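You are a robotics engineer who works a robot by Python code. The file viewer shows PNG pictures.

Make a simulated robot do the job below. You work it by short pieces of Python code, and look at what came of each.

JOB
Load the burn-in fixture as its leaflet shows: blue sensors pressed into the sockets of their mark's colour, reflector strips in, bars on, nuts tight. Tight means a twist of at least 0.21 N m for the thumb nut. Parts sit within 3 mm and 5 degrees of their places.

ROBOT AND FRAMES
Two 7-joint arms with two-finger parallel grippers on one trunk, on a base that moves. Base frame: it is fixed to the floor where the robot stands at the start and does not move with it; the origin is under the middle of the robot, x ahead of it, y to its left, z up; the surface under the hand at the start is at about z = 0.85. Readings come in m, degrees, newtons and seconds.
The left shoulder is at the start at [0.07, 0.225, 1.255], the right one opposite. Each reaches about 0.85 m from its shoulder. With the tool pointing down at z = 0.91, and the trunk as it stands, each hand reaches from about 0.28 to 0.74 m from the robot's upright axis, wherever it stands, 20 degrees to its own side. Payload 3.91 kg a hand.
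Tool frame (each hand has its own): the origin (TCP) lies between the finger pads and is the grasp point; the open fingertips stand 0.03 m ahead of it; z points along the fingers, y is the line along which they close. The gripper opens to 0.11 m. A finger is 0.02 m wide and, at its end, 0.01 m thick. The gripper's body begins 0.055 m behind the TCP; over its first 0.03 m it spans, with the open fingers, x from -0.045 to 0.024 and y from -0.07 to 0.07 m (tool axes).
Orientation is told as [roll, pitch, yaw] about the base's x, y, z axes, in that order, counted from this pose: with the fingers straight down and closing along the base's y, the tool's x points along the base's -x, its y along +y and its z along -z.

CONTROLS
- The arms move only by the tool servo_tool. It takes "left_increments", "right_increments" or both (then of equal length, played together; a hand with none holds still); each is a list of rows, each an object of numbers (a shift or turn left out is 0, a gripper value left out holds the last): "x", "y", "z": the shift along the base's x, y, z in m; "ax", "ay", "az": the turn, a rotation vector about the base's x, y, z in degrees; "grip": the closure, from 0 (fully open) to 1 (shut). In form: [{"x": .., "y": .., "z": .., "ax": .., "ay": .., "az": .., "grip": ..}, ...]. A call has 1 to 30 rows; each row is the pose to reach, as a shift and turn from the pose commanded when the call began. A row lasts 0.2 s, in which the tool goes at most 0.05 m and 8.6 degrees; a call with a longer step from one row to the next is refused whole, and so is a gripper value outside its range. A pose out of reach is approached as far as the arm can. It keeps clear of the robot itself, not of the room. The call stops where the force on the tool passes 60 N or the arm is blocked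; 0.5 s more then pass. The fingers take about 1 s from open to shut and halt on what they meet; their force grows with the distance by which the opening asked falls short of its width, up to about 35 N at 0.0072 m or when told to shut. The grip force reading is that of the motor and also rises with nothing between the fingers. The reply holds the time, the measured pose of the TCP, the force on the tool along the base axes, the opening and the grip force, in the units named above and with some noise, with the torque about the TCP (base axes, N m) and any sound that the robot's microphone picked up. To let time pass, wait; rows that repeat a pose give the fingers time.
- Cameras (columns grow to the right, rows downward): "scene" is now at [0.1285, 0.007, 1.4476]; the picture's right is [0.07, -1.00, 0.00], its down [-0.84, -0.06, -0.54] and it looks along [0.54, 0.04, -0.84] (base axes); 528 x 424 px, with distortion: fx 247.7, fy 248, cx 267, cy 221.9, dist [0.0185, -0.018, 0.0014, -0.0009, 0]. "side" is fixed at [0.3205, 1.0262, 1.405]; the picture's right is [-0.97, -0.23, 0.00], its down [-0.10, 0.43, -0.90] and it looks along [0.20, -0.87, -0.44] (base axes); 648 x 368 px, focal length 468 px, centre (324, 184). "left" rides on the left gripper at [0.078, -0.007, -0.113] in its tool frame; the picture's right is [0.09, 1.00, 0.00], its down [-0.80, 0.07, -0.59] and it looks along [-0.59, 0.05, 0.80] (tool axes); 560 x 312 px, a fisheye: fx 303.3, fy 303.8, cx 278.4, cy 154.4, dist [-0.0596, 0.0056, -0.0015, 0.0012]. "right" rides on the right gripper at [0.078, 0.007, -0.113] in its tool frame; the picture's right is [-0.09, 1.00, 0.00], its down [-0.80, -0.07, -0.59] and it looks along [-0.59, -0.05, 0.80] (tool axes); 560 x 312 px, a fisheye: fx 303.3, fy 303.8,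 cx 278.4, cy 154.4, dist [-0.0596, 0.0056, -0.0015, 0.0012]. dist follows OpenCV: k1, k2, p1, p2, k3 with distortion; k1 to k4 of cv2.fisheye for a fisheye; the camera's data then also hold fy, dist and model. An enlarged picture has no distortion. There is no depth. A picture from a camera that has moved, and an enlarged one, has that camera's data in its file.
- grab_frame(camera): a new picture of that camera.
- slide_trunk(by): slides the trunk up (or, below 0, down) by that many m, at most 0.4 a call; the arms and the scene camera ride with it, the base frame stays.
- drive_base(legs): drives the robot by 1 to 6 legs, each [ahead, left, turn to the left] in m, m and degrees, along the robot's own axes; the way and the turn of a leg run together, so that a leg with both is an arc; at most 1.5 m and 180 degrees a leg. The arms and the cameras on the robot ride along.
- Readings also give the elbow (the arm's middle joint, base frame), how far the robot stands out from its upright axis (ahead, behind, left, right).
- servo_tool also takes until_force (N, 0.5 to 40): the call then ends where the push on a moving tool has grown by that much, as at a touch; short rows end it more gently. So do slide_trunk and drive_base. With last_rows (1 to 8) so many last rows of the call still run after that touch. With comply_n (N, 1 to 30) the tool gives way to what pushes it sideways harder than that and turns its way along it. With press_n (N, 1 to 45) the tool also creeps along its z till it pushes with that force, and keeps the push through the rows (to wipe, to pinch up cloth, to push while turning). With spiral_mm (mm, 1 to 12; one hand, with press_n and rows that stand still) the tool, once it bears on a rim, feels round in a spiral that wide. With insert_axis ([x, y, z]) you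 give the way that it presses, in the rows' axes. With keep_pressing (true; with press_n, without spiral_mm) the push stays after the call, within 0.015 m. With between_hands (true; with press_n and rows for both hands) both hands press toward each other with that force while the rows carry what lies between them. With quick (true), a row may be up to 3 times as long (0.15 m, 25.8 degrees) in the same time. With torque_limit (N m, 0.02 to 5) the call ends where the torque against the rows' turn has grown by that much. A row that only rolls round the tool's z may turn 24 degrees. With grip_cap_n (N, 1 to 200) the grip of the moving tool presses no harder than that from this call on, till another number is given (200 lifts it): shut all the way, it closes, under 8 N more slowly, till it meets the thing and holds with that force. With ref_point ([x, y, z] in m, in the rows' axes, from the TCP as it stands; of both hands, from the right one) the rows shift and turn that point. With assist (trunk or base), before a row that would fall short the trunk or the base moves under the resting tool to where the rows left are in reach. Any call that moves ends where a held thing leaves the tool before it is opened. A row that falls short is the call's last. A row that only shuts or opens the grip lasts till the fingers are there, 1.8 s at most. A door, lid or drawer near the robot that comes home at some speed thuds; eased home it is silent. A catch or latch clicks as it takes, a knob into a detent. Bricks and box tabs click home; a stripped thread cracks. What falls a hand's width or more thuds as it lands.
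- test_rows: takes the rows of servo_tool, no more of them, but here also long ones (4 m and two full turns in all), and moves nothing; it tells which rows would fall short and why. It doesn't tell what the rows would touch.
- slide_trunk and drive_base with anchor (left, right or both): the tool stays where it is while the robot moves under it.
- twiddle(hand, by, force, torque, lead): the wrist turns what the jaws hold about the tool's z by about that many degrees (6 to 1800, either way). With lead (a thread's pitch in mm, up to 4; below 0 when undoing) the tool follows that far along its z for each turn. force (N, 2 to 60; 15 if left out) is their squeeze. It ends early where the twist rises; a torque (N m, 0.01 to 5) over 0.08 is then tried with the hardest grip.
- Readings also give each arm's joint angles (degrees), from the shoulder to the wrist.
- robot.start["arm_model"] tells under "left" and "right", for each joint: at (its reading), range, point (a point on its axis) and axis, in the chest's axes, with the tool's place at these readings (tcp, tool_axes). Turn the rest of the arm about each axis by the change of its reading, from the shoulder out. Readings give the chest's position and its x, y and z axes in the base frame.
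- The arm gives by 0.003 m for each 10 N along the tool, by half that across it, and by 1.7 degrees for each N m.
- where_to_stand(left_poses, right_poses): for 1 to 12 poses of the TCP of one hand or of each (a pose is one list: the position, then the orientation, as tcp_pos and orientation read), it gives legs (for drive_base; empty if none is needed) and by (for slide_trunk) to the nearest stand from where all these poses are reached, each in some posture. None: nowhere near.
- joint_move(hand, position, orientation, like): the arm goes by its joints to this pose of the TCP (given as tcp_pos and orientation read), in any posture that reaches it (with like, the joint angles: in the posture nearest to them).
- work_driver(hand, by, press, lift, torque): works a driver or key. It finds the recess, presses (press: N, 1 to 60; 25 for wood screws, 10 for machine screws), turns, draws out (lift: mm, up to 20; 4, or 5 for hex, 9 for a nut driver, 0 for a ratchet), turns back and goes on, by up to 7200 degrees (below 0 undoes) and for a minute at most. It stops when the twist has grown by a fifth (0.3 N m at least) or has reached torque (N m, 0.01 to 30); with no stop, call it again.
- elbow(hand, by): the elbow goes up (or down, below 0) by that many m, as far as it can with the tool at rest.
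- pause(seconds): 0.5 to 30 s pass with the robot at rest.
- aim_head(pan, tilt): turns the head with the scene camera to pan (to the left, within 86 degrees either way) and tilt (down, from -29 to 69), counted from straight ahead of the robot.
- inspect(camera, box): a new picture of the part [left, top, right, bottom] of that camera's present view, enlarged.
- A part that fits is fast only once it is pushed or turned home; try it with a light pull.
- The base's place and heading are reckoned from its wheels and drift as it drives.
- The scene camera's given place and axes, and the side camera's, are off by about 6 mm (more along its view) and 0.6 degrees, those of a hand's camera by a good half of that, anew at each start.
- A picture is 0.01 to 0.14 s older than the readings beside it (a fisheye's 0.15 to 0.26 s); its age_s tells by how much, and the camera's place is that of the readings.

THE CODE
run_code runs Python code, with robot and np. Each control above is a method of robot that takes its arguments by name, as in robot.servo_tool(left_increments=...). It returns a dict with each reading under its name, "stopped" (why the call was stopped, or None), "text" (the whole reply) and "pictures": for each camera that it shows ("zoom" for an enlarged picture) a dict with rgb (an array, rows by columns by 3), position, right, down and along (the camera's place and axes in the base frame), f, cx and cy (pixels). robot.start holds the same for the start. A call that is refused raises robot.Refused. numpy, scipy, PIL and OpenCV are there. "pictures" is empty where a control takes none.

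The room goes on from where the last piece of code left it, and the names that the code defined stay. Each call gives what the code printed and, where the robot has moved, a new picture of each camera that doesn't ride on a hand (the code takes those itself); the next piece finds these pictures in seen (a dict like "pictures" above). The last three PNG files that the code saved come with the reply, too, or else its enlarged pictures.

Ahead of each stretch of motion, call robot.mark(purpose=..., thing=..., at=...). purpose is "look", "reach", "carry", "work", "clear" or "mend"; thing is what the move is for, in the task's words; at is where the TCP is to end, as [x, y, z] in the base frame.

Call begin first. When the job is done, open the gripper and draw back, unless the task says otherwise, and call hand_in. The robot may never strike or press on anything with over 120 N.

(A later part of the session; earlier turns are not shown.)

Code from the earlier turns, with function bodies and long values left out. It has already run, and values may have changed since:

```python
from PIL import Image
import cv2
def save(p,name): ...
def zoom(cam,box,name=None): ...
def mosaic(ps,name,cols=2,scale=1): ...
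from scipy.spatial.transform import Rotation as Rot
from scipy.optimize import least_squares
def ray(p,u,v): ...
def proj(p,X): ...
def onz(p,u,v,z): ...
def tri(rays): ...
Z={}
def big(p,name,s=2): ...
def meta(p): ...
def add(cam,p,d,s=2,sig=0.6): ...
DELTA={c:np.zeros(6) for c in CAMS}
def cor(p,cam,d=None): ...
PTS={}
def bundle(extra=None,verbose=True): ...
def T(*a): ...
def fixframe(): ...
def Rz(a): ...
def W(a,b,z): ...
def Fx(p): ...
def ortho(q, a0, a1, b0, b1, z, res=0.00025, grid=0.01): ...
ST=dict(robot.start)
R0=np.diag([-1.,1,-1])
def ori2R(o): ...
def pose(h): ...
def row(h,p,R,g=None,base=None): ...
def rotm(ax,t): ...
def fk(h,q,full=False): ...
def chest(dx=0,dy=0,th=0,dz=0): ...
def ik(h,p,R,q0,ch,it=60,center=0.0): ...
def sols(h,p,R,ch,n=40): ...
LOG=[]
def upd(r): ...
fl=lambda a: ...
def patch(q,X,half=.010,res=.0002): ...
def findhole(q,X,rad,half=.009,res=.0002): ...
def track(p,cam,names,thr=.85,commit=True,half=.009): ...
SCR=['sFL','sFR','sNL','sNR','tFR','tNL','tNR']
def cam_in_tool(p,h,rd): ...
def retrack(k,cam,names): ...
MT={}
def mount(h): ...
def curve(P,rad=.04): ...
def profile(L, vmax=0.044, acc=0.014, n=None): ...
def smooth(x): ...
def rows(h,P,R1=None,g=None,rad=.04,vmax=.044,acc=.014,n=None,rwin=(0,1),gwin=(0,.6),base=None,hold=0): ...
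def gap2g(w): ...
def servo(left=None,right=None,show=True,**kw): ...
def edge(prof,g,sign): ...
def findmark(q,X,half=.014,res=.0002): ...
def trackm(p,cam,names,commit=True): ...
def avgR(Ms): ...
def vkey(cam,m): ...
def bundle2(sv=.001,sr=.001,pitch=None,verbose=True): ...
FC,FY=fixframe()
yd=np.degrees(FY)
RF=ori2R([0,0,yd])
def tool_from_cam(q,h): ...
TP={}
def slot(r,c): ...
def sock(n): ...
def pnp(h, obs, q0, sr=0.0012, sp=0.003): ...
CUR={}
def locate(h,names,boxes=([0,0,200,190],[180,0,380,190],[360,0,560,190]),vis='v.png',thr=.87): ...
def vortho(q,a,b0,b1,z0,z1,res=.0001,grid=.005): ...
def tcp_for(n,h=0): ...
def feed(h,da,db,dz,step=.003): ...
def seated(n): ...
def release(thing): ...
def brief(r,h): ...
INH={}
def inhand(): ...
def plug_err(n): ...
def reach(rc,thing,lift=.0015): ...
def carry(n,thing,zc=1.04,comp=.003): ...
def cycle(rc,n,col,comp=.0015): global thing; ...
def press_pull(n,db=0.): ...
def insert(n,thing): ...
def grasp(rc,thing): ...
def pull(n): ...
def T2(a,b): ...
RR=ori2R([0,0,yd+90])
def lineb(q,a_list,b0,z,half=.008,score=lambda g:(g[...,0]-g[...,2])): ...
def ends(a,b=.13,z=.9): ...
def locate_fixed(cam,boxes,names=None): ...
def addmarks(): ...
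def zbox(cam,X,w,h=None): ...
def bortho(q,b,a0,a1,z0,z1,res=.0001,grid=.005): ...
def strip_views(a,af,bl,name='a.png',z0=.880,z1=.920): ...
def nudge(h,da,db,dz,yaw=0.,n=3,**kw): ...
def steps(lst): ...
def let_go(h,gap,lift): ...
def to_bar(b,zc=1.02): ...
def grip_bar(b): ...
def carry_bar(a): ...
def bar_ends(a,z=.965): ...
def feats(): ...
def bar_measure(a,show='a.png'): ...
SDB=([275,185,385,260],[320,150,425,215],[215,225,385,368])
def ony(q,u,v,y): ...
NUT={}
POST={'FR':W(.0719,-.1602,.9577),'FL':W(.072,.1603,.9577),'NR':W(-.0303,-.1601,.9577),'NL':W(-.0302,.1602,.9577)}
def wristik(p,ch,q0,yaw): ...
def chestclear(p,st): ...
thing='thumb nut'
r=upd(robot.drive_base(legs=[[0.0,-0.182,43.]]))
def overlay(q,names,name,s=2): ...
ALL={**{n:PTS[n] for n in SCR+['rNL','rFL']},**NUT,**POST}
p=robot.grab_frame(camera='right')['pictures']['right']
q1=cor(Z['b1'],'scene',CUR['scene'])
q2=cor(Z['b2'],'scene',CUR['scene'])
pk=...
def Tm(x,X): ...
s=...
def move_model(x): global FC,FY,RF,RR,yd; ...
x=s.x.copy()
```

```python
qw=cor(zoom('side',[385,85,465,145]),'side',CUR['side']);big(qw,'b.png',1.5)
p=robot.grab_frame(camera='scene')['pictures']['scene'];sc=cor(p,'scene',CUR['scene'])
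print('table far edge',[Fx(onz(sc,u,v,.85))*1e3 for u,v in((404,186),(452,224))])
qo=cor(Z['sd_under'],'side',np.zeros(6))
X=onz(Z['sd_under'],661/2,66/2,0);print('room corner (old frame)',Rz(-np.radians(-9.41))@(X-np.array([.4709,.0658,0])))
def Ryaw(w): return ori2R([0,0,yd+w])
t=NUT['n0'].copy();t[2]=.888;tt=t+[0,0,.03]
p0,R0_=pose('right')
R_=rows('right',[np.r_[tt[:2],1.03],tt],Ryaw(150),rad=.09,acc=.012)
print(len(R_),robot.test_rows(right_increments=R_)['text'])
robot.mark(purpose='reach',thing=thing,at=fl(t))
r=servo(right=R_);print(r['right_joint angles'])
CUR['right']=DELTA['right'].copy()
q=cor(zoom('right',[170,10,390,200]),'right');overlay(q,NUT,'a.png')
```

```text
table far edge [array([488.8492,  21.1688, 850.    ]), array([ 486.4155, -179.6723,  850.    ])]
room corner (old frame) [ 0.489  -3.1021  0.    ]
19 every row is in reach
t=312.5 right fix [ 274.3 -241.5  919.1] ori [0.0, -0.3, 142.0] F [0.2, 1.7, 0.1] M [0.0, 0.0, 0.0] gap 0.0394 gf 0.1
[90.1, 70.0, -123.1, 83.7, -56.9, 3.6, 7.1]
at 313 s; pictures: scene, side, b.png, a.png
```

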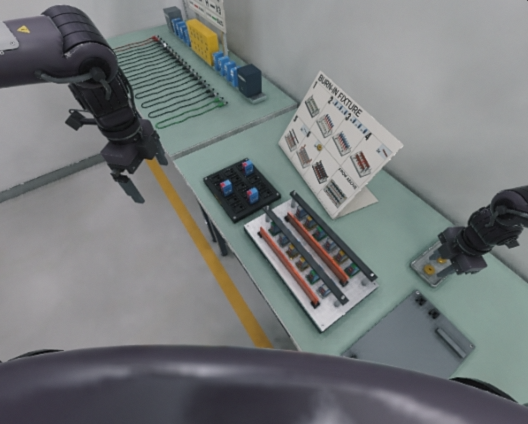

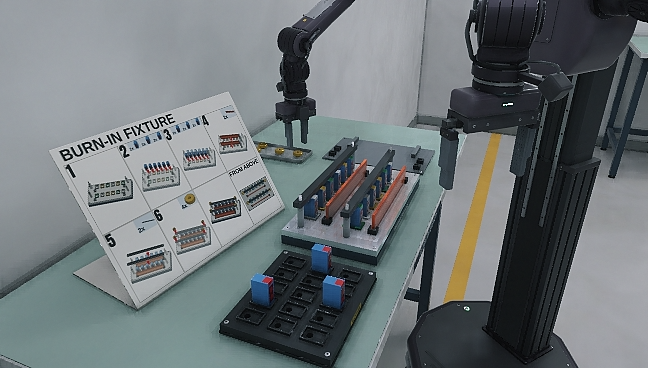

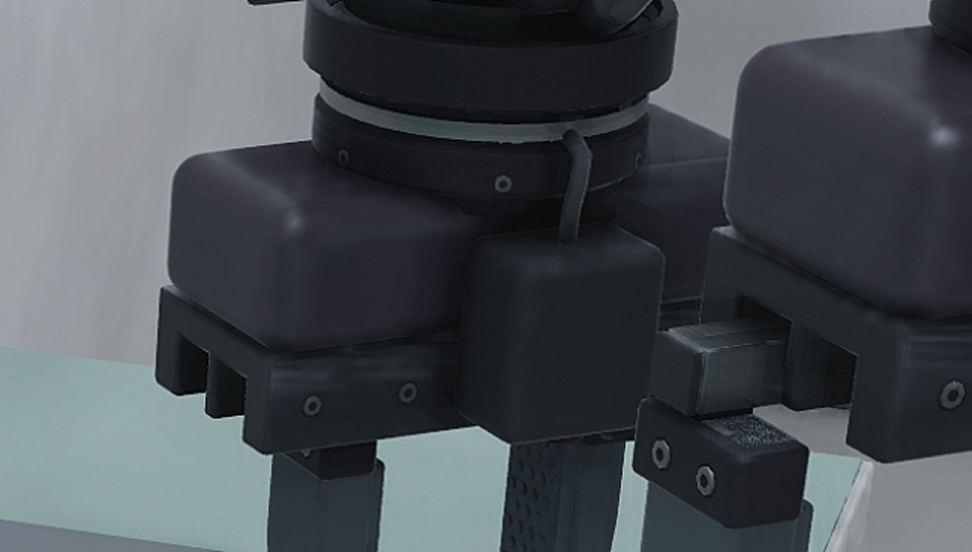

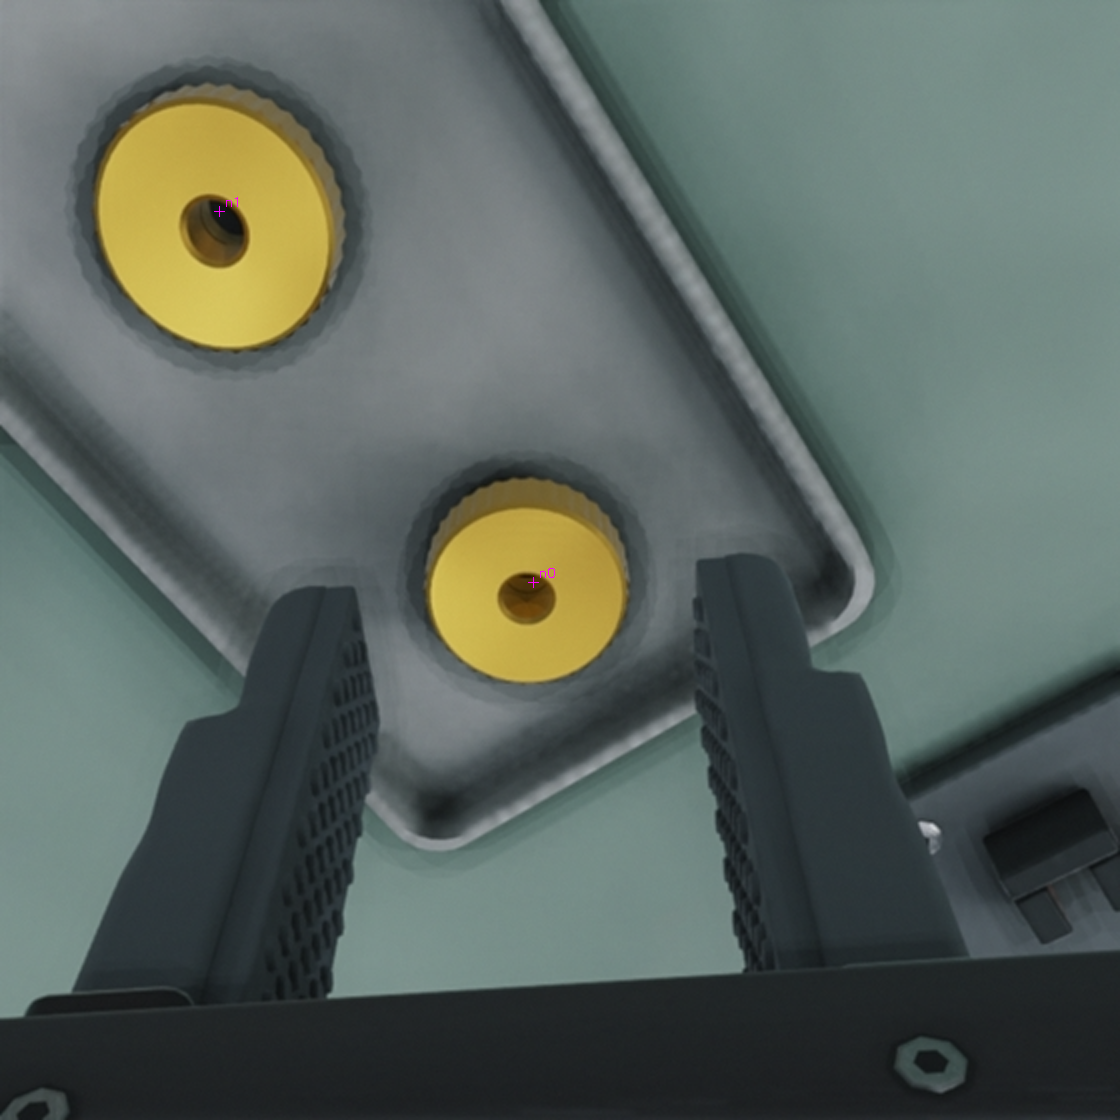

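```python
def findnut(q,X,half=.02,res=.0001):
    im,ok,AA,BB=patch(q,X,half,res);f=im.astype(np.float32)
    y=(f[...,0]+f[...,1])/2-f[...,2];g=cv2.GaussianBlur(y,(0,0),1.2)
    m=(g>.75*np.percentile(g[g>30],70)).astype(np.uint8)
    n,lab,st,ce=cv2.connectedComponentsWithStats(m);k=1+np.argmax(st[1:,4]);c=ce[k]
    N=len(g);out=[]
    for r0,r1,sg in((.0026,.0052,1),(.0115,.0155,-1)):
        for it in range(2):
            P=[]
            for th in np.linspace(0,2*np.pi,72,endpoint=False):
                rr=np.arange(r0,r1,res/2)/res;xs=c[0]+rr*np.cos(th);ys=c[1]+rr*np.sin(th)
                pr=cv2.remap(g,xs[None].astype(np.float32),ys[None].astype(np.float32),cv2.INTER_LINEAR)[0]
                d=np.gradient(pr)*sg;i=d.argmax()
                if d[i]>1: P.append((xs[i],ys[i]))
            P=np.array(P);s=least_squares(lambda x:np.hypot(P[:,0]-x[0],P[:,1]-x[1])-x[2],[c[0],c[1],(r0+r1)/2/res],loss='cauchy',f_scale=1.)
            c=s.x[:2]
        out.append((X+Rz(FY)@[half-(c[1]+.5)*res,half-(c[0]+.5)*res,0],s.x[2]*res*2,float(np.median(np.abs(s.fun))*res)))
        cv2.circle(im,(int(round(c[0])),int(round(c[1]))),int(s.x[2]),(255,0,255),1)
    return out,im
def cam_by_reading(p,h='right'):
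    q=cor(p,h);tp,tR=pose(h);pc=tp+tR.as_matrix()@R0@MT[h][0]
    q['position']=(q['position']+pc)/2;TP[h]=tool_from_cam(q,h);return q
q=cam_by_reading(zoom('right',[170,10,390,200]));V=[]
for n in('n0','n1'):
    o,im=findnut(q,NUT[n]);V.append(im);print(n,[(np.round(Fx(a)*1e3,2),round(b*1e3,2),round(c*1e3,2)) for a,b,c in o],np.round(Fx(NUT[n])*1e3,2))
print(Fx(TP['right'][0])*1e3,TP['right'][1].as_euler('xyz',degrees=True))
mosaic(V,'a.png',2)
```

```text
n0 [(array([ 271.29, -237.46,  866.8 ]), np.float64(7.91), 0.05), (array([ 271.3 , -237.44,  866.8 ]), np.float64(26.97), 0.1)] [ 273.18 -239.07  866.8 ]
n1 [(array([ 331.32, -235.07,  866.8 ]), np.float64(7.67), 0.09), (array([ 331.37, -235.65,  866.8 ]), np.float64(27.75), 0.07)] [ 332.99 -236.76  866.8 ]
[ 274.9812 -241.163   918.8851] [  0.0395  -0.1076 142.0376]
at 313 s; pictures: a.png
```

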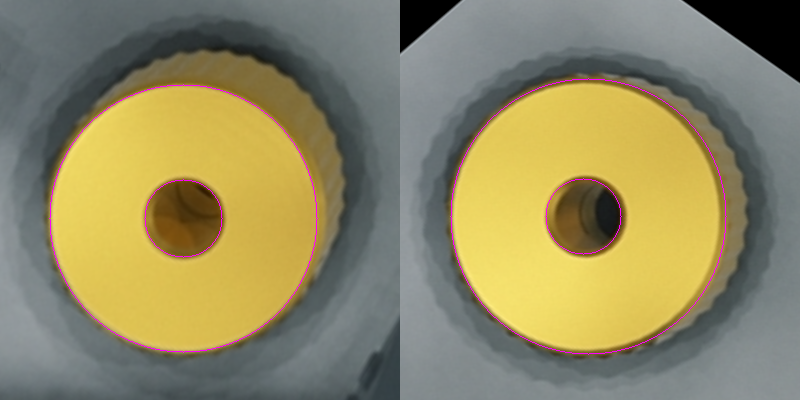

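```python
def nut_rel(X,ztop=None):
    q=cam_by_reading(zoom('right',[215,40,345,170]));X=X.copy()
    if ztop: X[2]=ztop
    o,im=findnut(q,X);tp,tR=TP['right'];c=(o[0][0]+o[1][0])/2
    rel=tR.inv().apply(c-tp);print('nut in tool (ahead,left,up)',np.round(rel*1e3,2),'dia',round(o[0][1]*1e3,2),round(o[1][1]*1e3,2),'diff',np.round((o[0][0]-o[1][0])*1e3,2))
    return c,rel,q,im
c,rel,q,im=nut_rel(NUT['n0'],.8672)
t=c.copy();t[2]=.8892
R_=rows('right',[t+[0,0,.014],t],Ryaw(150),base=TP['right'],rad=.01,acc=.007)
r=servo(right=R_)
c,rel,q,im=nut_rel(c,.8672);mosaic([q,im],'a.png',2)
locate_fixed('side',SDB);qs_=zbox('side',c,40);a,b,_=Fx(c);big(qs_,'b.png',1.5)
```

```text
nut in tool (ahead,left,up) [  4.74  -1.35 -51.69] dia 8.09 26.77 diff [ 0.05 -0.04  0.  ]
t=314.5 right fix [ 269.9 -236.5  887.8] ori [0.0, -0.3, 142.5] F [0.5, -0.8, -0.7] M [0.01, -0.02, 0.02] gap 0.0394 gf 0.0
nut in tool (ahead,left,up) [  0.15  -0.81 -21.47] dia 8.13 26.71 diff [ 0.03 -0.02  0.  ]
side n 13 bad [] [0.2 0.1 0. ]
at 315 s; pictures: scene, side, a.png, b.png
```

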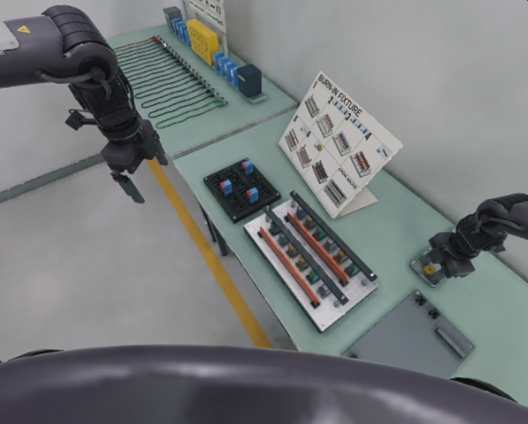

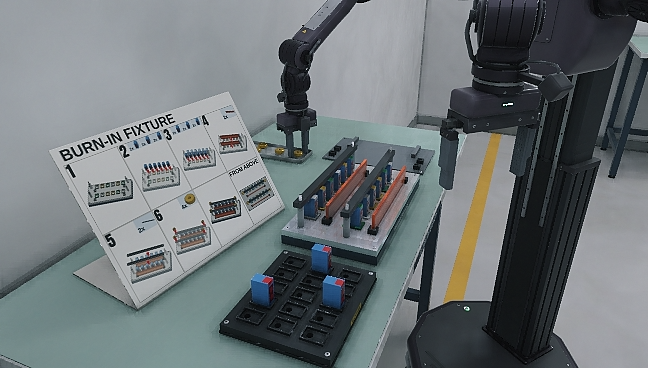

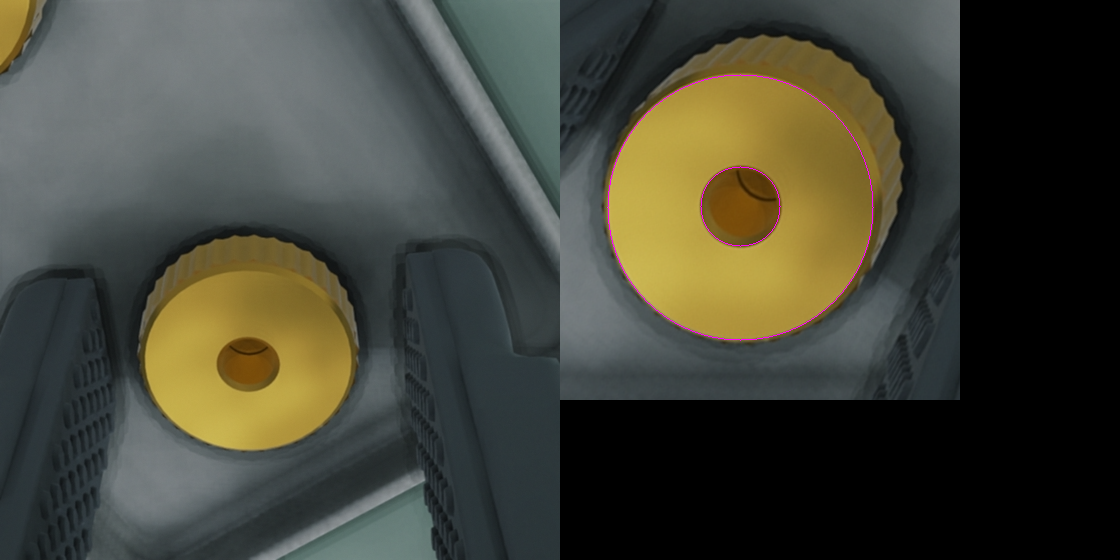

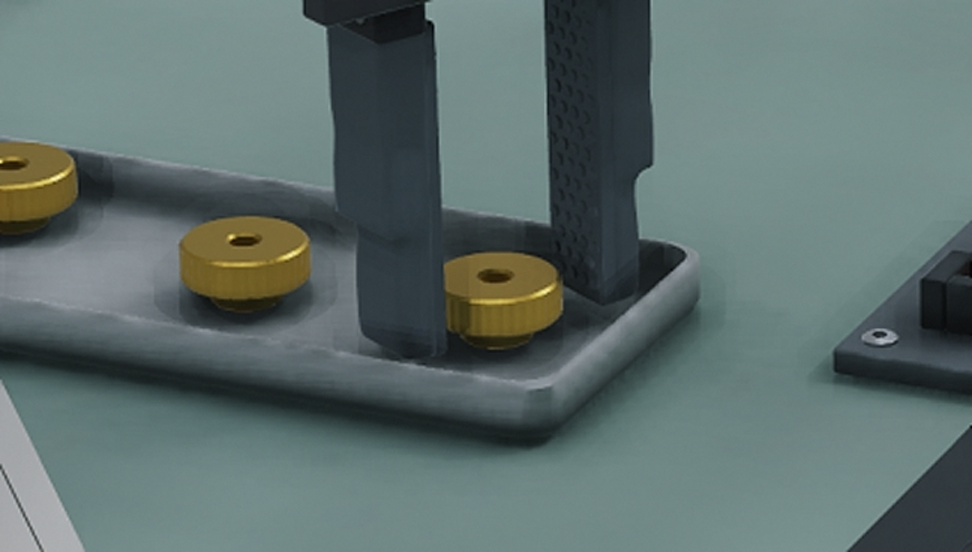

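```python
def grip_nut(rel):
    tp,tR=TP['right'];d=tR.apply([0,rel[1]*.7,0])
    r=servo(right=[dict(x=float(d[0]),y=float(d[1]),grip=1.0)]);assert .024<r['right_finger_gap']<.029
    q=cam_by_reading(zoom('right',[215,40,345,170]));tp,tR=TP['right']
    o,im=findnut(q,tp+tR.apply([rel[0],0,-.0215]));c=(o[0][0]+o[1][0])/2
    k=.02672/o[1][1];c=q['position']+(c-q['position'])*k   # depth from the known width
    INH['nut']=tR.inv().apply(c-tp);print('held nut top',np.round(INH['nut']*1e3,2),'dia',round(o[0][1]*1e3,2),round(o[1][1]*1e3,2))
    return im
def carry_nut(k,w,zc=1.045,hover=.034):
    p0=TP['right'][0];t=POST[k]-Ryaw(w).apply(INH['nut'])+[0,0,.015];tt=t+[0,0,hover];zc=max(zc,tt[2]+.012)
    R_=rows('right',[np.r_[p0[:2],zc-.02],np.r_[tt[:2],zc],tt],Ryaw(w),base=TP['right'],rad=[.08,.03],acc=.012,rwin=(.15,.9))
    tx=robot.test_rows(right_increments=R_)['text'];assert tx=='every row is in reach',tx
    robot.mark(purpose='carry',thing=thing,at=fl(t))
    r=servo(right=R_);print(r['right_joint angles'])
im=grip_nut(rel)
carry_nut('FR',150)
q=cam_by_reading(zoom('right',[170,0,390,190]));overlay(q,{**POST,'s':PTS['sFR']},'a.png')
qs_=zbox('side',POST['FR']+[0,0,.02],45);big(qs_,'b.png',1.5)
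```

```text
t=315.3 right fix [ 269.6 -236.2  887.7] ori [0.2, 0.2, 142.5] F [0.0, 0.0, 0.2] M [0.0, 0.02, 0.02] gap 0.027 gf 34.5
held nut top [ -5.12   0.36 -16.47] dia 8.12 27.75
t=318.1 right fix [  66.7 -157.2 1026. ] ori [0.0, -0.3, 142.5] F [-0.4, 0.3, -0.3] M [-0.03, 0.03, 0.02] gap 0.027 gf 34.8
[99.9, 64.4, -114.5, 123.9, -74.3, -5.1, 49.8]
at 318 s; pictures: scene, side, a.png, b.png
```

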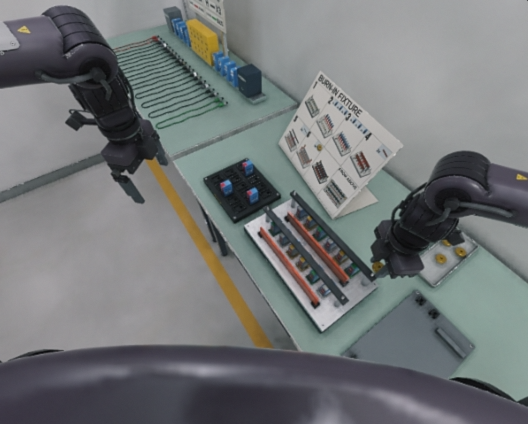

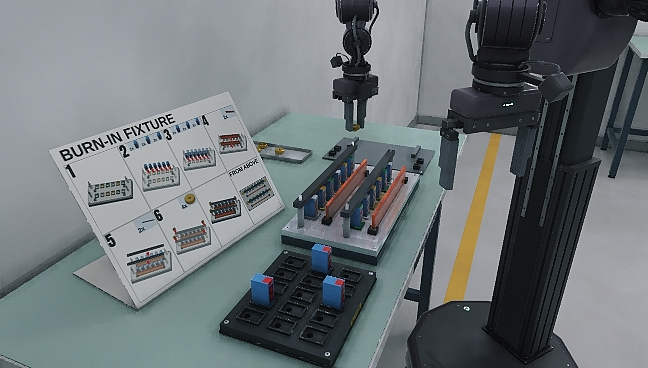

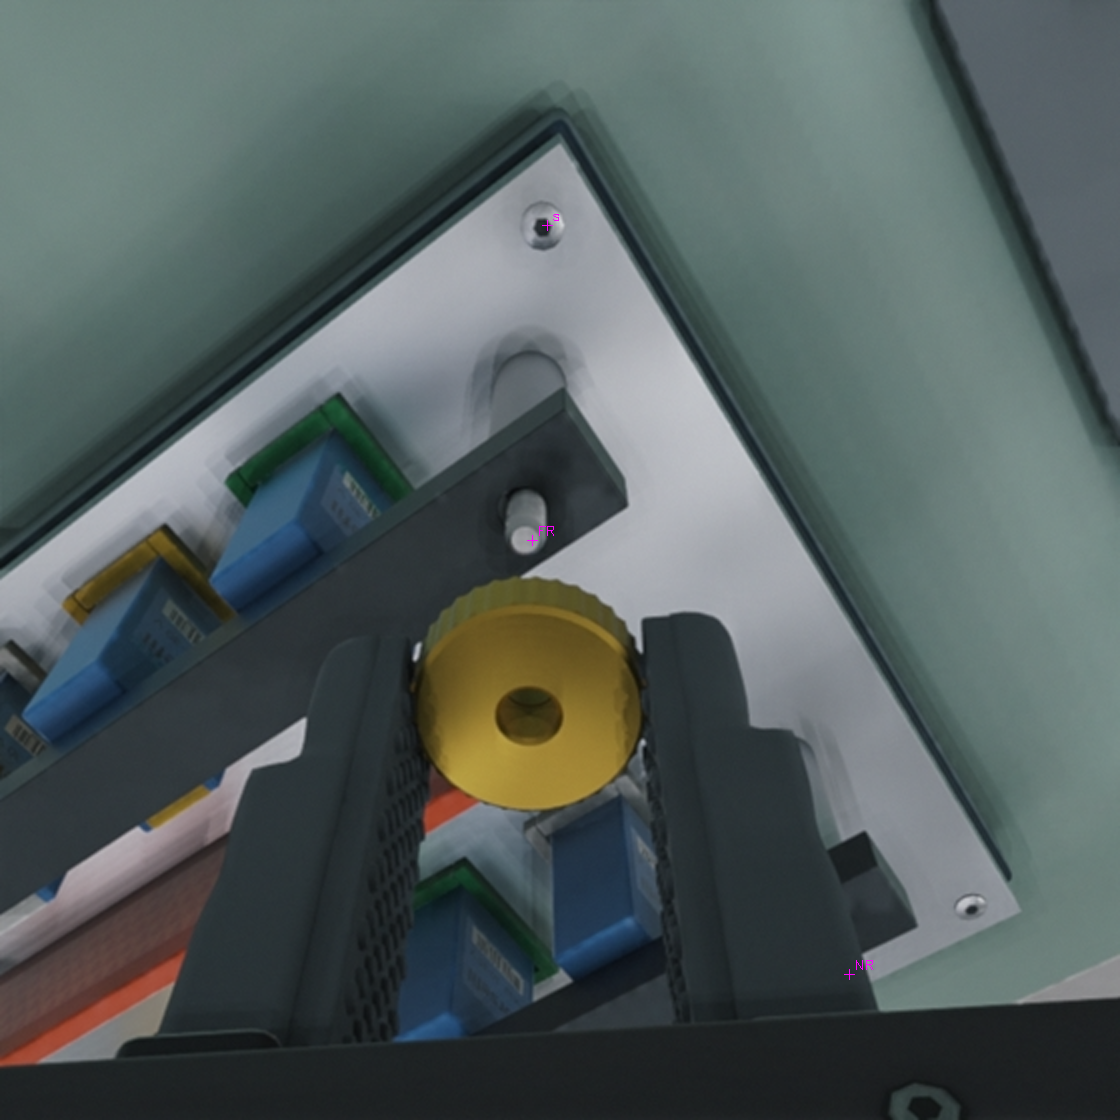

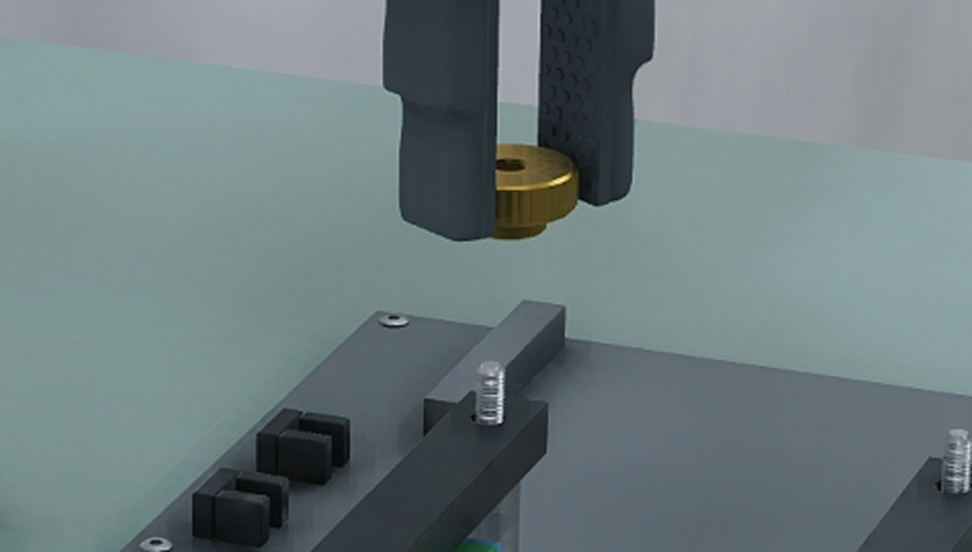

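```python
def held_nut(z=-.0215):
    q=cam_by_reading(zoom('right',[215,40,345,170]));tp,tR=TP['right']
    o,im=findnut(q,tp+tR.apply([0,0,z]));INH['nut']=tR.inv().apply(o[0][0]-tp)
    print('held nut top',np.round(INH['nut']*1e3,2),'by rim',np.round(tR.inv().apply(o[1][0]-tp)*1e3,2),'dia',round(o[0][1]*1e3,2),round(o[1][1]*1e3,2));return im
im=held_nut()
def findtip(q,X,half=.008):
    q2=dict(q);q2['rgb']=255-q['rgb'];return findhole(q2,X,.0021,half,.0001)
def locate_post(k,tip=True,extra=()):
    boxes=([200,0,360,150],[330,40,530,200],[30,40,230,200])
    qs=locate('right',feats()+list(extra),boxes=boxes,vis=None)
    if tip:
        f=findtip(qs[0],POST[k]);print('tip seen at',np.round(Fx(f[0])*1e3,2),'ncc',round(f[1],2),'model',np.round(Fx(POST[k])*1e3,2));return qs,f
    return qs,None
qs,f=locate_post('FR')
def nut_err(k):
    tp,tR=TP['right'];return Fx(POST[k])-Fx(tp+tR.apply(INH['nut']+[0,0,-.0145]))
print('hub to tip',np.round(nut_err('FR')*1e3,2))
tp,tR=TP['right'];c=tp+tR.apply(INH['nut']);a,b,_=Fx(c)
qs_=zbox('side',POST['FR']+[0,0,.025],45)
B=bortho(qs_,b,a-.025,a+.03,.945,1.02,.00012,.005)
mosaic([im,cv2.resize(f[2],(400,400)),B],'a.png',3)
```

```text
held nut top [ -1.93  -0.02 -21.49] by rim [ -1.99   0.01 -21.49] dia 8.04 26.76
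locate right n 2 bad [] sd [0.36 0.47 0.61] tool [  67.27 -158.49 1025.19] [ -0.02  -0.25 150.28] minus reading [ 0.6 -1.3 -0.8]
tip seen at [  72.32 -160.36  957.7 ] ncc 0.89 model [  71.9 -160.2  957.7]
hub to tip [  3.07  -0.86 -31.5 ]
at 318 s; pictures: a.png
```

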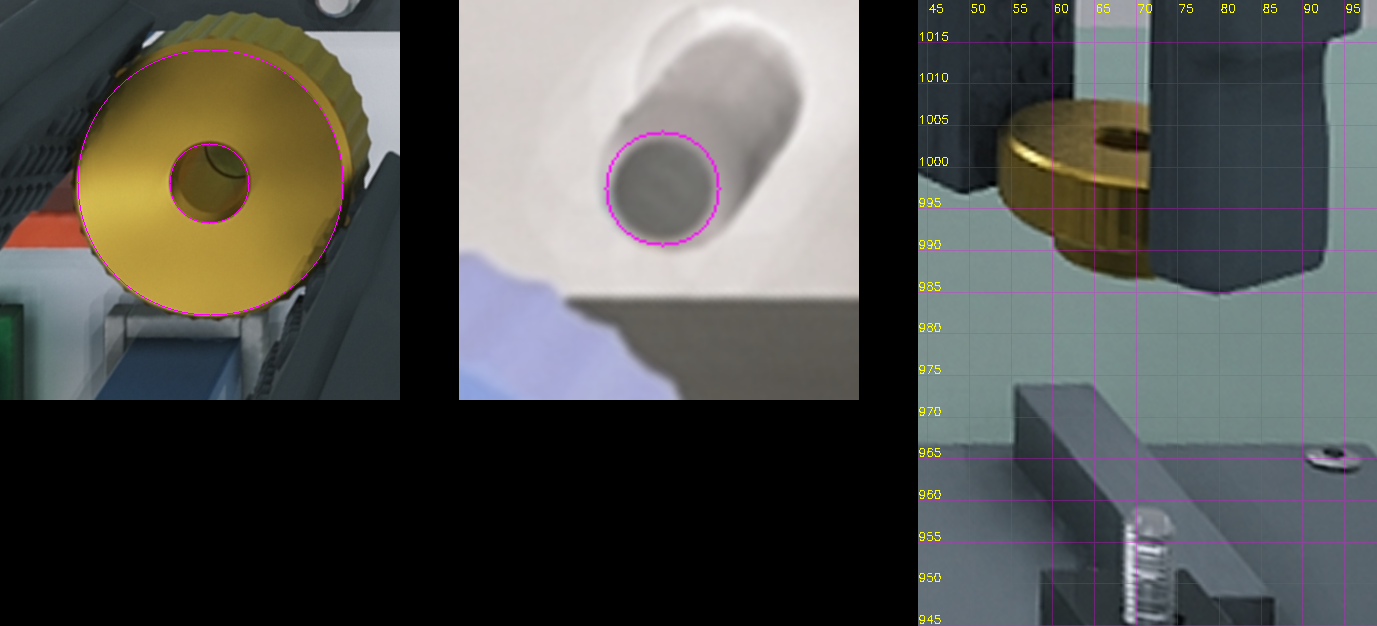

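```python
def descend(da,db,dz,**kw):
    p0,R_0=TP['right'];d=Rz(FY)@[da,db,0]
    return servo(right=rows('right',[p0+d+[0,0,dz*.55],p0+d+[0,0,dz]],None,base=(p0,R_0),rad=.008,acc=.006),**kw)
r=descend(.0033,-.001,-.0285)
qs,_=locate_post('FR',tip=False);print('hub to tip',np.round(nut_err('FR')*1e3,2))
def side_post(k,name='a.png'):
    a,b,_=Fx(POST[k]);q=zbox('side',POST[k]+[0,0,.005],40);return bortho(q,b,a-.03,a+.03,.935,.99,.00012,.005)
mosaic([qs[0],side_post('FR')],'a.png',2)
```

```text
t=319.4 right fix [  71.8 -158.8  995.1] ori [0.0, -0.3, 142.5] F [0.6, -0.5, -0.8] M [0.02, -0.01, -0.02] gap 0.027 gf 35.0
too few features ['sFR']
hub to tip [-1.92 -0.61 -1.18]
at 319 s; pictures: scene, side, a.png
```

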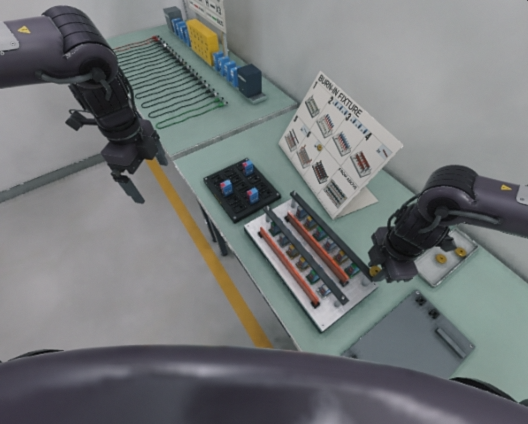

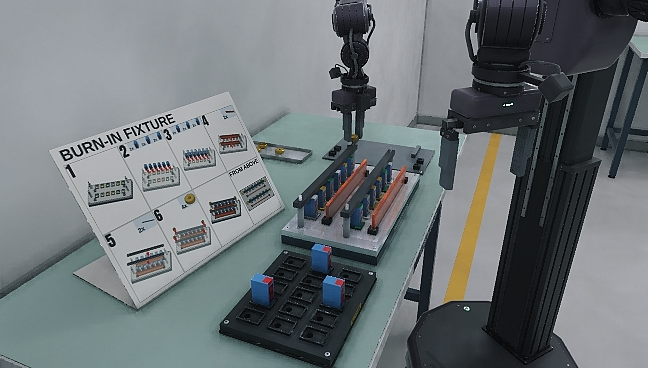

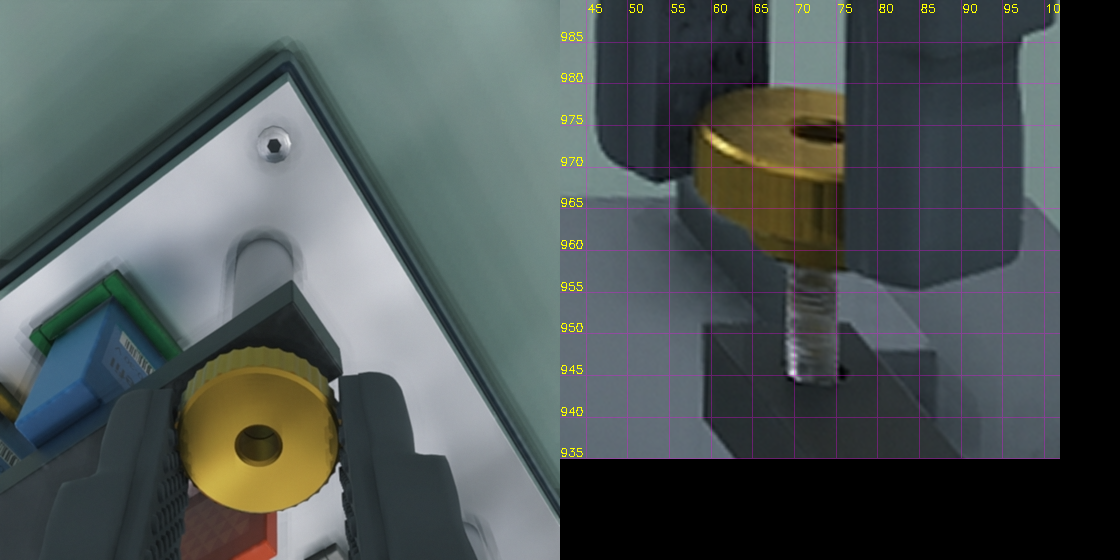

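```python
def locate1(names,tips=()):
    h='right';ps=[zoom(h,list(b)) for b in([200,0,360,150],[330,20,530,200],[30,20,230,200])]
    tp,tR=pose(h);pc=tp+tR.as_matrix()@R0@MT[h][0];q=cor(ps[0],h)
    x0=np.zeros(6);x0[:3]=np.stack([ps[0]['right'],ps[0]['down'],ps[0]['along']])@(pc-q['position'])*.5;x=x0.copy()
    for it in range(2):
        obs=[];nm=[]
        for p_ in ps:
            q=cor(p_,h,DELTA[h]+x)
            for n in list(names)+list(tips):
                X=POST[n] if n in POST else PTS[n];d=X-q['position']
                if d@q['along']<.03 or np.linalg.norm(d[:2])>1.5*abs(d[2]): continue
                f=findtip(q,X,.008 if it==0 else .005) if n in POST else findhole(q,X,.0014,.0065 if it==0 else .004)
                if f is not None and f[1]>.84 and n not in nm:
                    u=proj(q,f[0])[0];obs.append((p_,X,u[0],u[1],.2*p_['f']/np.linalg.norm(d)*1e-3));nm.append(n)
        if not obs: print('no features');break
        def fn(x):
            r=[(proj(cor(o[0],h,DELTA[h]+x),o[1])[0]-o[2:4])/o[4] for o in obs]
            return np.concatenate(r+[(x-x0)[:3]/.0012,x[3:]/.0009])
        s=least_squares(fn,x,loss='soft_l1',x_scale=.001);x=s.x
    CUR[h]=DELTA[h]+x;TP[h]=tool_from_cam(cor(ps[0],h,CUR[h]),h)
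    print('locate',nm,'tool',np.round(Fx(TP[h][0])*1e3,2),np.round(TP[h][1].as_euler('xyz',degrees=True)-[0,0,yd],2),'minus reading',np.round((Fx(TP[h][0])-Fx(tp))*1e3,1))
    return [cor(p_,h,CUR[h]) for p_ in ps]
qs=locate1(SCR);print('hub to tip',np.round(nut_err('FR')*1e3,2))
```

```text
locate ['sFR'] tool [  71.5  -159.47  994.92] [ -0.    -0.17 150.22] minus reading [-0.3 -0.7 -0.2]
hub to tip [-1.19  0.15 -1.22]
at 319 s; pictures: 927_zoom.png, 928_zoom.png, 929_zoom.png
```

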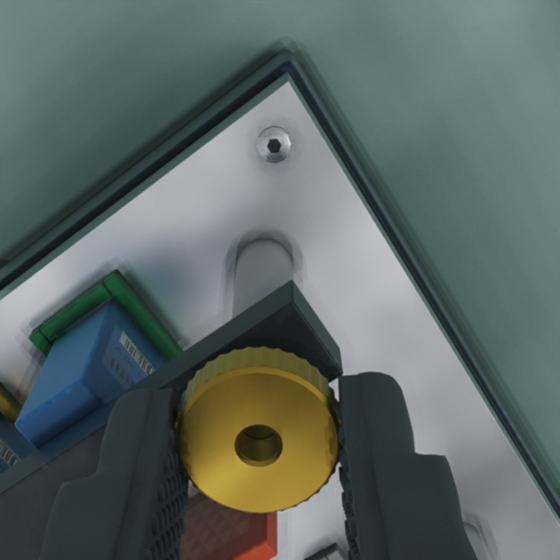

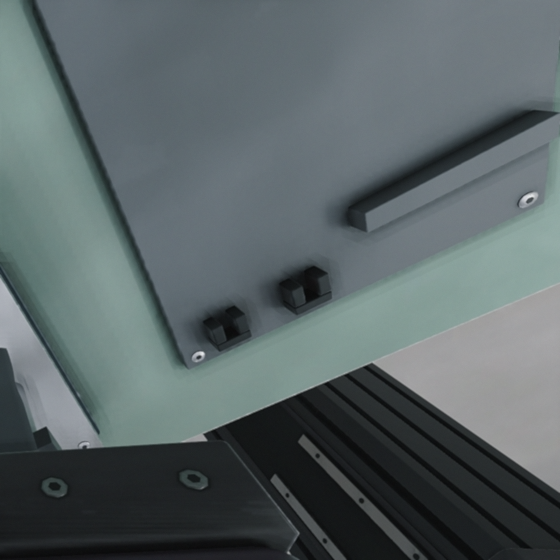

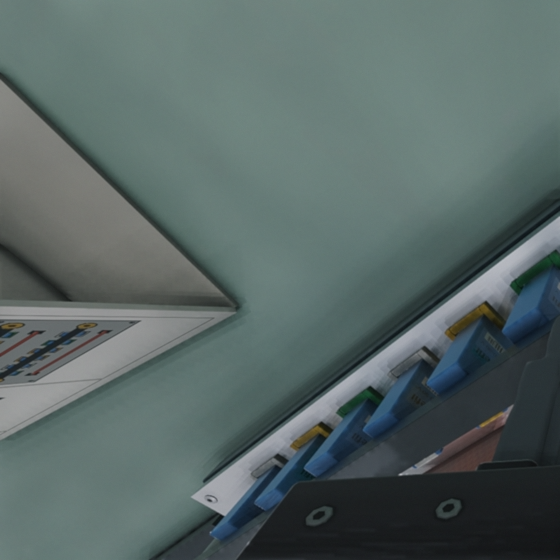

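```python
r=servo(right=steps([(-.6,0,-.8)]+[(-.7,0,-z) for z in(2,3.2,4.4,5.6,6.8,8,9.2,10.4)]),until_force=4)
qs=locate1(SCR);print('hub to tip',np.round(nut_err('FR')*1e3,2));im=held_nut()
mosaic([qs[0],side_post('FR'),im],'a.png',3)
```

```text
t=321.9 right fix [  71.1 -157.5  984.5] ori [-0.1, -0.2, 142.5] F [1.3, -1.9, 0.3] M [-0.03, -0.09, -0.03] gap 0.027 gf 34.7
    ["stopped in row 9 (right hand): the force on the tool changed by as much as was asked; the commanded pose now lies on the row's line, as far along as the tool got"]
locate ['sFR'] tool [  70.47 -159.09  984.85] [ -0.02  -0.05 150.12] minus reading [-0.6 -1.5  0.4]
hub to tip [-0.23 -0.19  8.84]
held nut top [ -2.13   0.01 -21.5 ] by rim [ -2.7    0.04 -21.5 ] dia 8.08 27.64
at 322 s; pictures: scene, side, a.png
```

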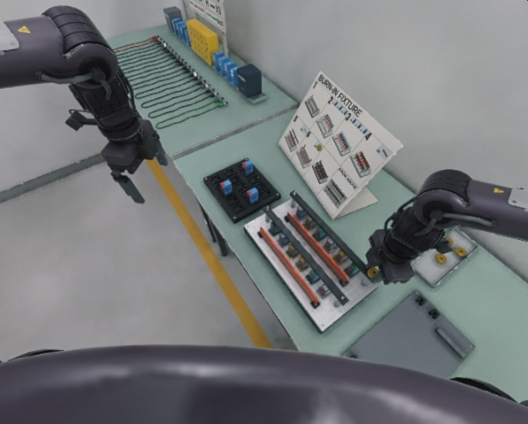

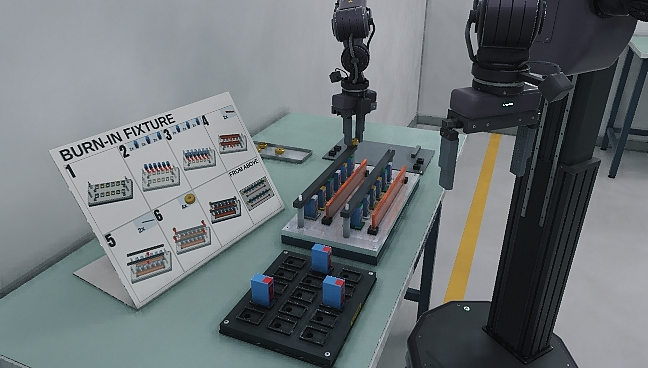

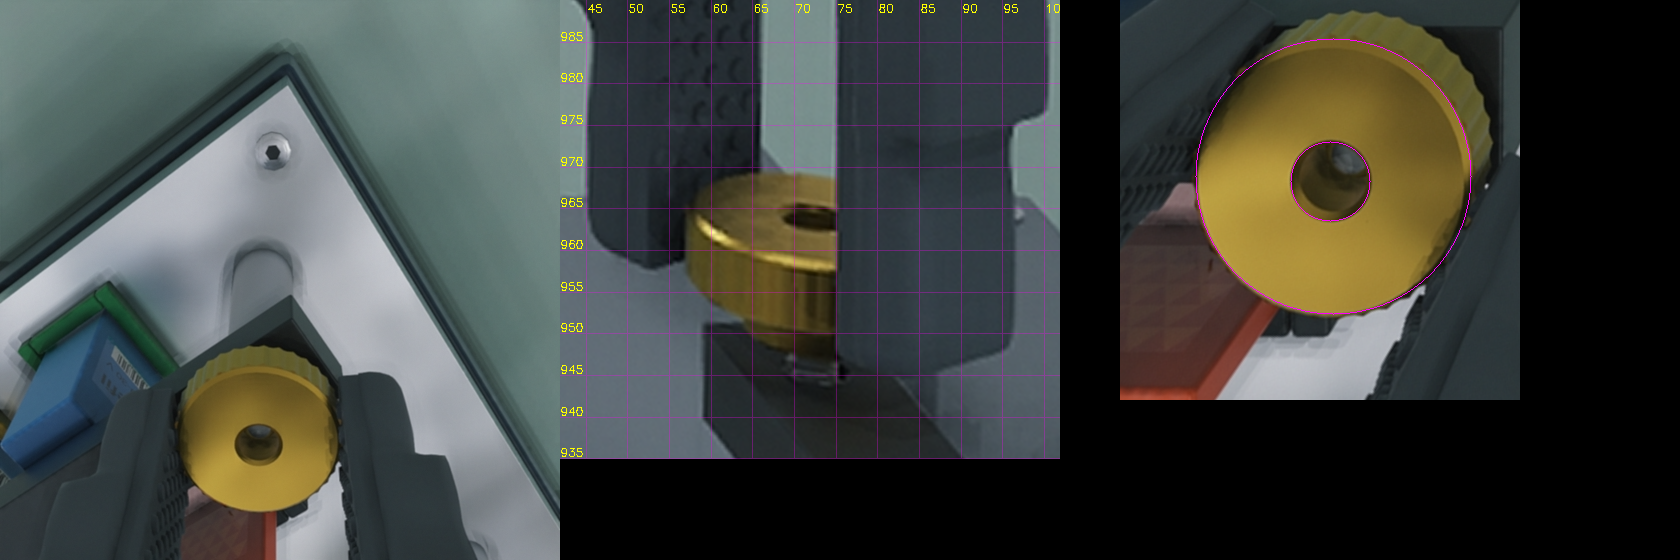

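```python
def centre(k,dz=0.):
    e=Fx(POST[k])-Fx(TP['right'][0]);F=Rz(-FY)@np.array(ST['right_force']);d=Rz(FY)@[e[0]+F[0]*.00015,e[1]+F[1]*.00015,0]
    g=gap2g(.035)
    r=servo(right=[dict(grip=g),dict(x=float(d[0]),y=float(d[1]),z=dz,grip=g)])
    qs=locate1(SCR);print('axis error',np.round((Fx(POST[k])-Fx(TP['right'][0]))[:2]*1e3,2));return qs
robot.mark(purpose='work',thing=thing,at=fl(POST['FR']+[0,0,.023]))
qs=centre('FR');A=side_post('FR')
r=upd(robot.twiddle(hand='right',by=720,lead=1.0,torque=0.28));brief(r,'right');print(r['right_joint angles'])
qs=locate1(SCR);mosaic([qs[0],A,side_post('FR')],'a.png',3)
```

```text
t=323.7 right fix [  71.2 -160.   985.1] ori [0.0, -0.2, 142.5] F [-0.1, 0.2, 0.0] M [0.0, -0.02, -0.01] gap 0.0346 gf 0.1
locate ['sFR'] tool [  70.71 -161.04  985.29] [  0.03  -0.12 150.23] minus reading [-0.5 -1.1  0.2]
axis error [1.19 0.84]
t=384.7 right fix [  74.7 -159.3  981.3] ori [0.0, 0.8, 10.4] F [0.2, 0.3, -0.4] M [0.0, 0.0, 0.01] gap 0.0417 gf 0.0
    ['fingers rolled: 647.0', 'strokes: 8']
[58.7, 64.9, -75.1, 116.6, -83.2, -16.9, 173.0]
locate ['sFR'] tool [  74.51 -160.84  981.57] [ 0.08  0.95 18.08] minus reading [-0.2 -1.6  0.3]
at 385 s; pictures: scene, side, a.png
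```

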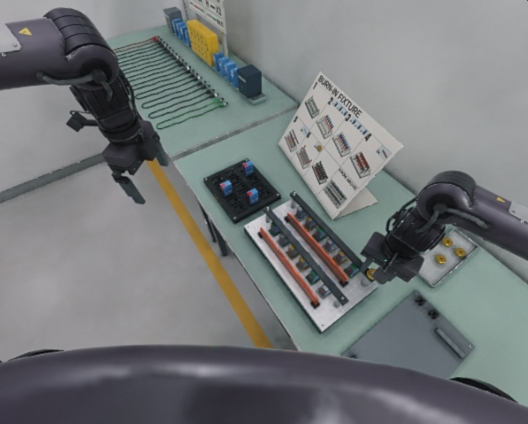

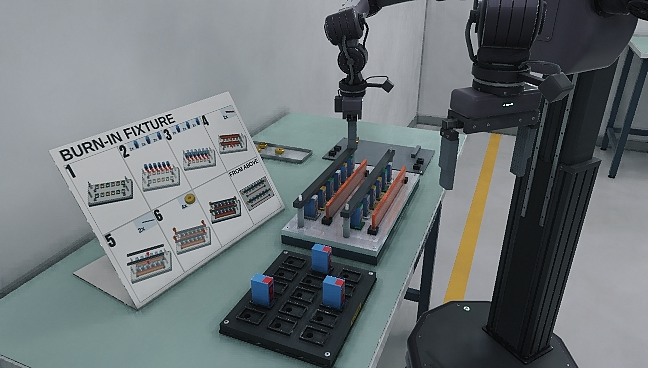

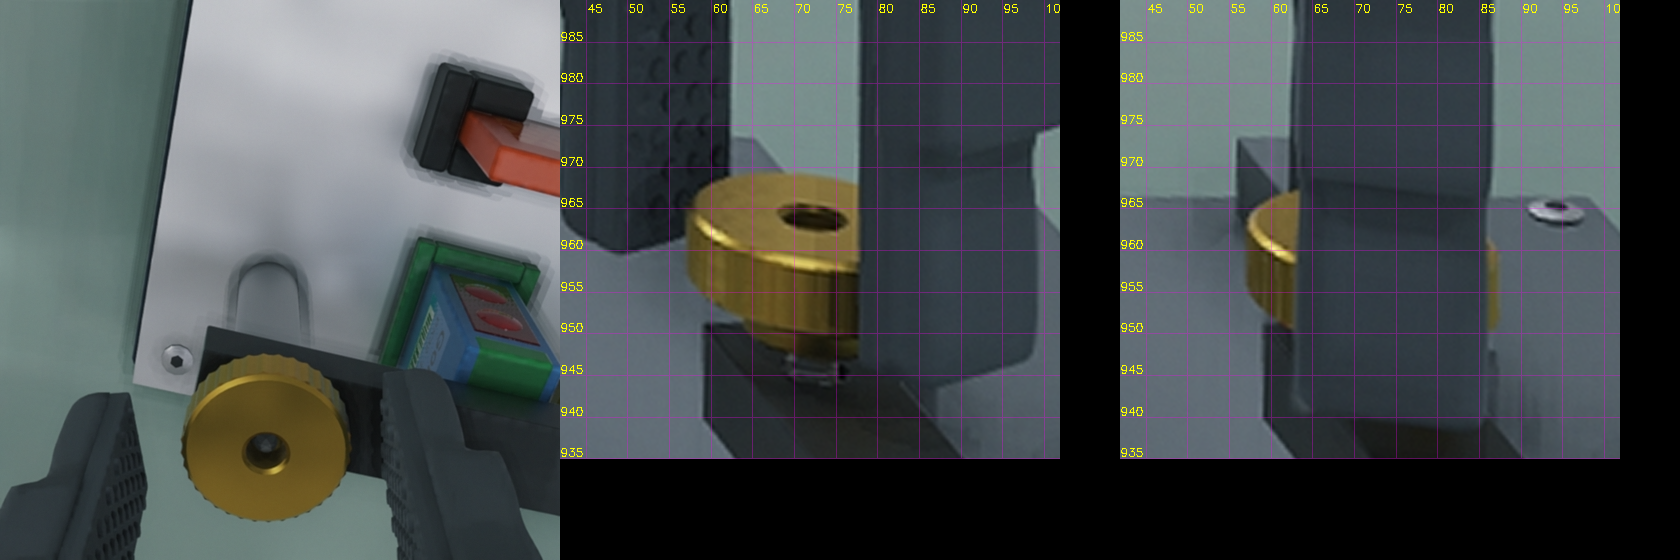

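```python
def roll_rows(deg,step=20,dz=0.,g=None,shift=(0,0,0),axis=None):
    n=int(np.ceil(abs(deg)/step))+2
    v=np.minimum(1,np.minimum(np.arange(n)+1,n-np.arange(n))/2.0)*1.0;v[0]=v[-1]=.45;w=np.cumsum(v)/v.sum()
    ax=np.array([0,0,1.]) if axis is None else axis;out=[]
    for x in w:
        r=dict(x=float(shift[0]*min(1,2*x)),y=float(shift[1]*min(1,2*x)),z=float(shift[2]*min(1,2*x)+dz*x),ax=float(ax[0]*deg*x),ay=float(ax[1]*deg*x),az=float(ax[2]*deg*x))
        if g is not None: r['grip']=g
        out.append(r)
    return out
R_=roll_rows(300);print(len(R_),robot.test_rows(right_increments=R_)['text'])
R_=roll_rows(330);print(len(R_),robot.test_rows(right_increments=R_)['text'])
def nut_top(k,z0):
    # height of the nut's top from the hole's place along the stud's axis, seen by the hand camera and the side camera
    q=cor(zoom('right',[205,30,355,180]),'right',CUR['right']);X=POST[k].copy();X[2]=z0
    o,im=findnut(q,X);d=o[0][0]-q['position']
    s=((POST[k]-q['position'])[:2]@d[:2])/(d[:2]@d[:2]);P=q['position']+s*d
    print('nut top z by hand camera %.2f'%(P[2]*1e3),'miss',np.round((P-POST[k])[:2]*1e3,2),'dia',round(o[0][1]*1e3,2),round(o[1][1]*1e3,2));return P[2],im
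zt,im=nut_top('FR',.962);Image.fromarray(im).save('a.png')
print(LOG[-1]['text'])
```

```text
17 every row is in reach
19 every row is in reach
nut top z by hand camera 961.95 miss [ 0.01 -0.14] dia 6.81 27.72
time: 384.7
left_tcp_pos: [0.2275, 0.3984, 1.1415]
left_orientation: [-0.2, -0.4, -54.8]
left_force: [-0.6, 0.0, 0.0]
left_mean force: [-0.2, 0.07, 0.12]
left_moment: [0.01, 0.0, -0.02]
left_finger_gap: 0.1096
left_grasp_force: 0.1
left_joint angles: [126.5, 44.7, -132.4, 97.2, -71.7, 23.2, 37.5]
left_elbow: [-0.0499, 0.3239, 1.4734]
right_tcp_pos: [0.5161, -0.0858, 0.9813]
right_orientation: [0.0, 0.8, 10.4]
right_force: [0.2, 0.3, -0.4]
right_mean force: [-0.72, 0.44, 0.38]
right_moment: [0.0, 0.0, 0.01]
right_finger_gap: 0.0417
right_grasp_force: 0.0
right_joint angles: [58.7, 64.9, -75.1, 116.6, -83.2, -16.9, 173.0]
right_elbow: [0.5454, -0.369, 1.284]
trunk travel left (down, up): [-0.847, 0.093]
robot x, y, heading: [0.0635, -0.1589, 44.4]
stands out: [0.579, 0.265, 0.506, 0.561]
chest position: [0.0667, -0.1555, 1.3532]
chest axes: [[0.714, 0.7002, -0.0039], [-0.7002, 0.714, 0.0002], [0.0029, 0.0026, 1.0]]
head pan, tilt: [3.9, 57.0]
fingers rolled: 647.0
strokes: 8
at 385 s; pictures: scene, side, a.png
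```

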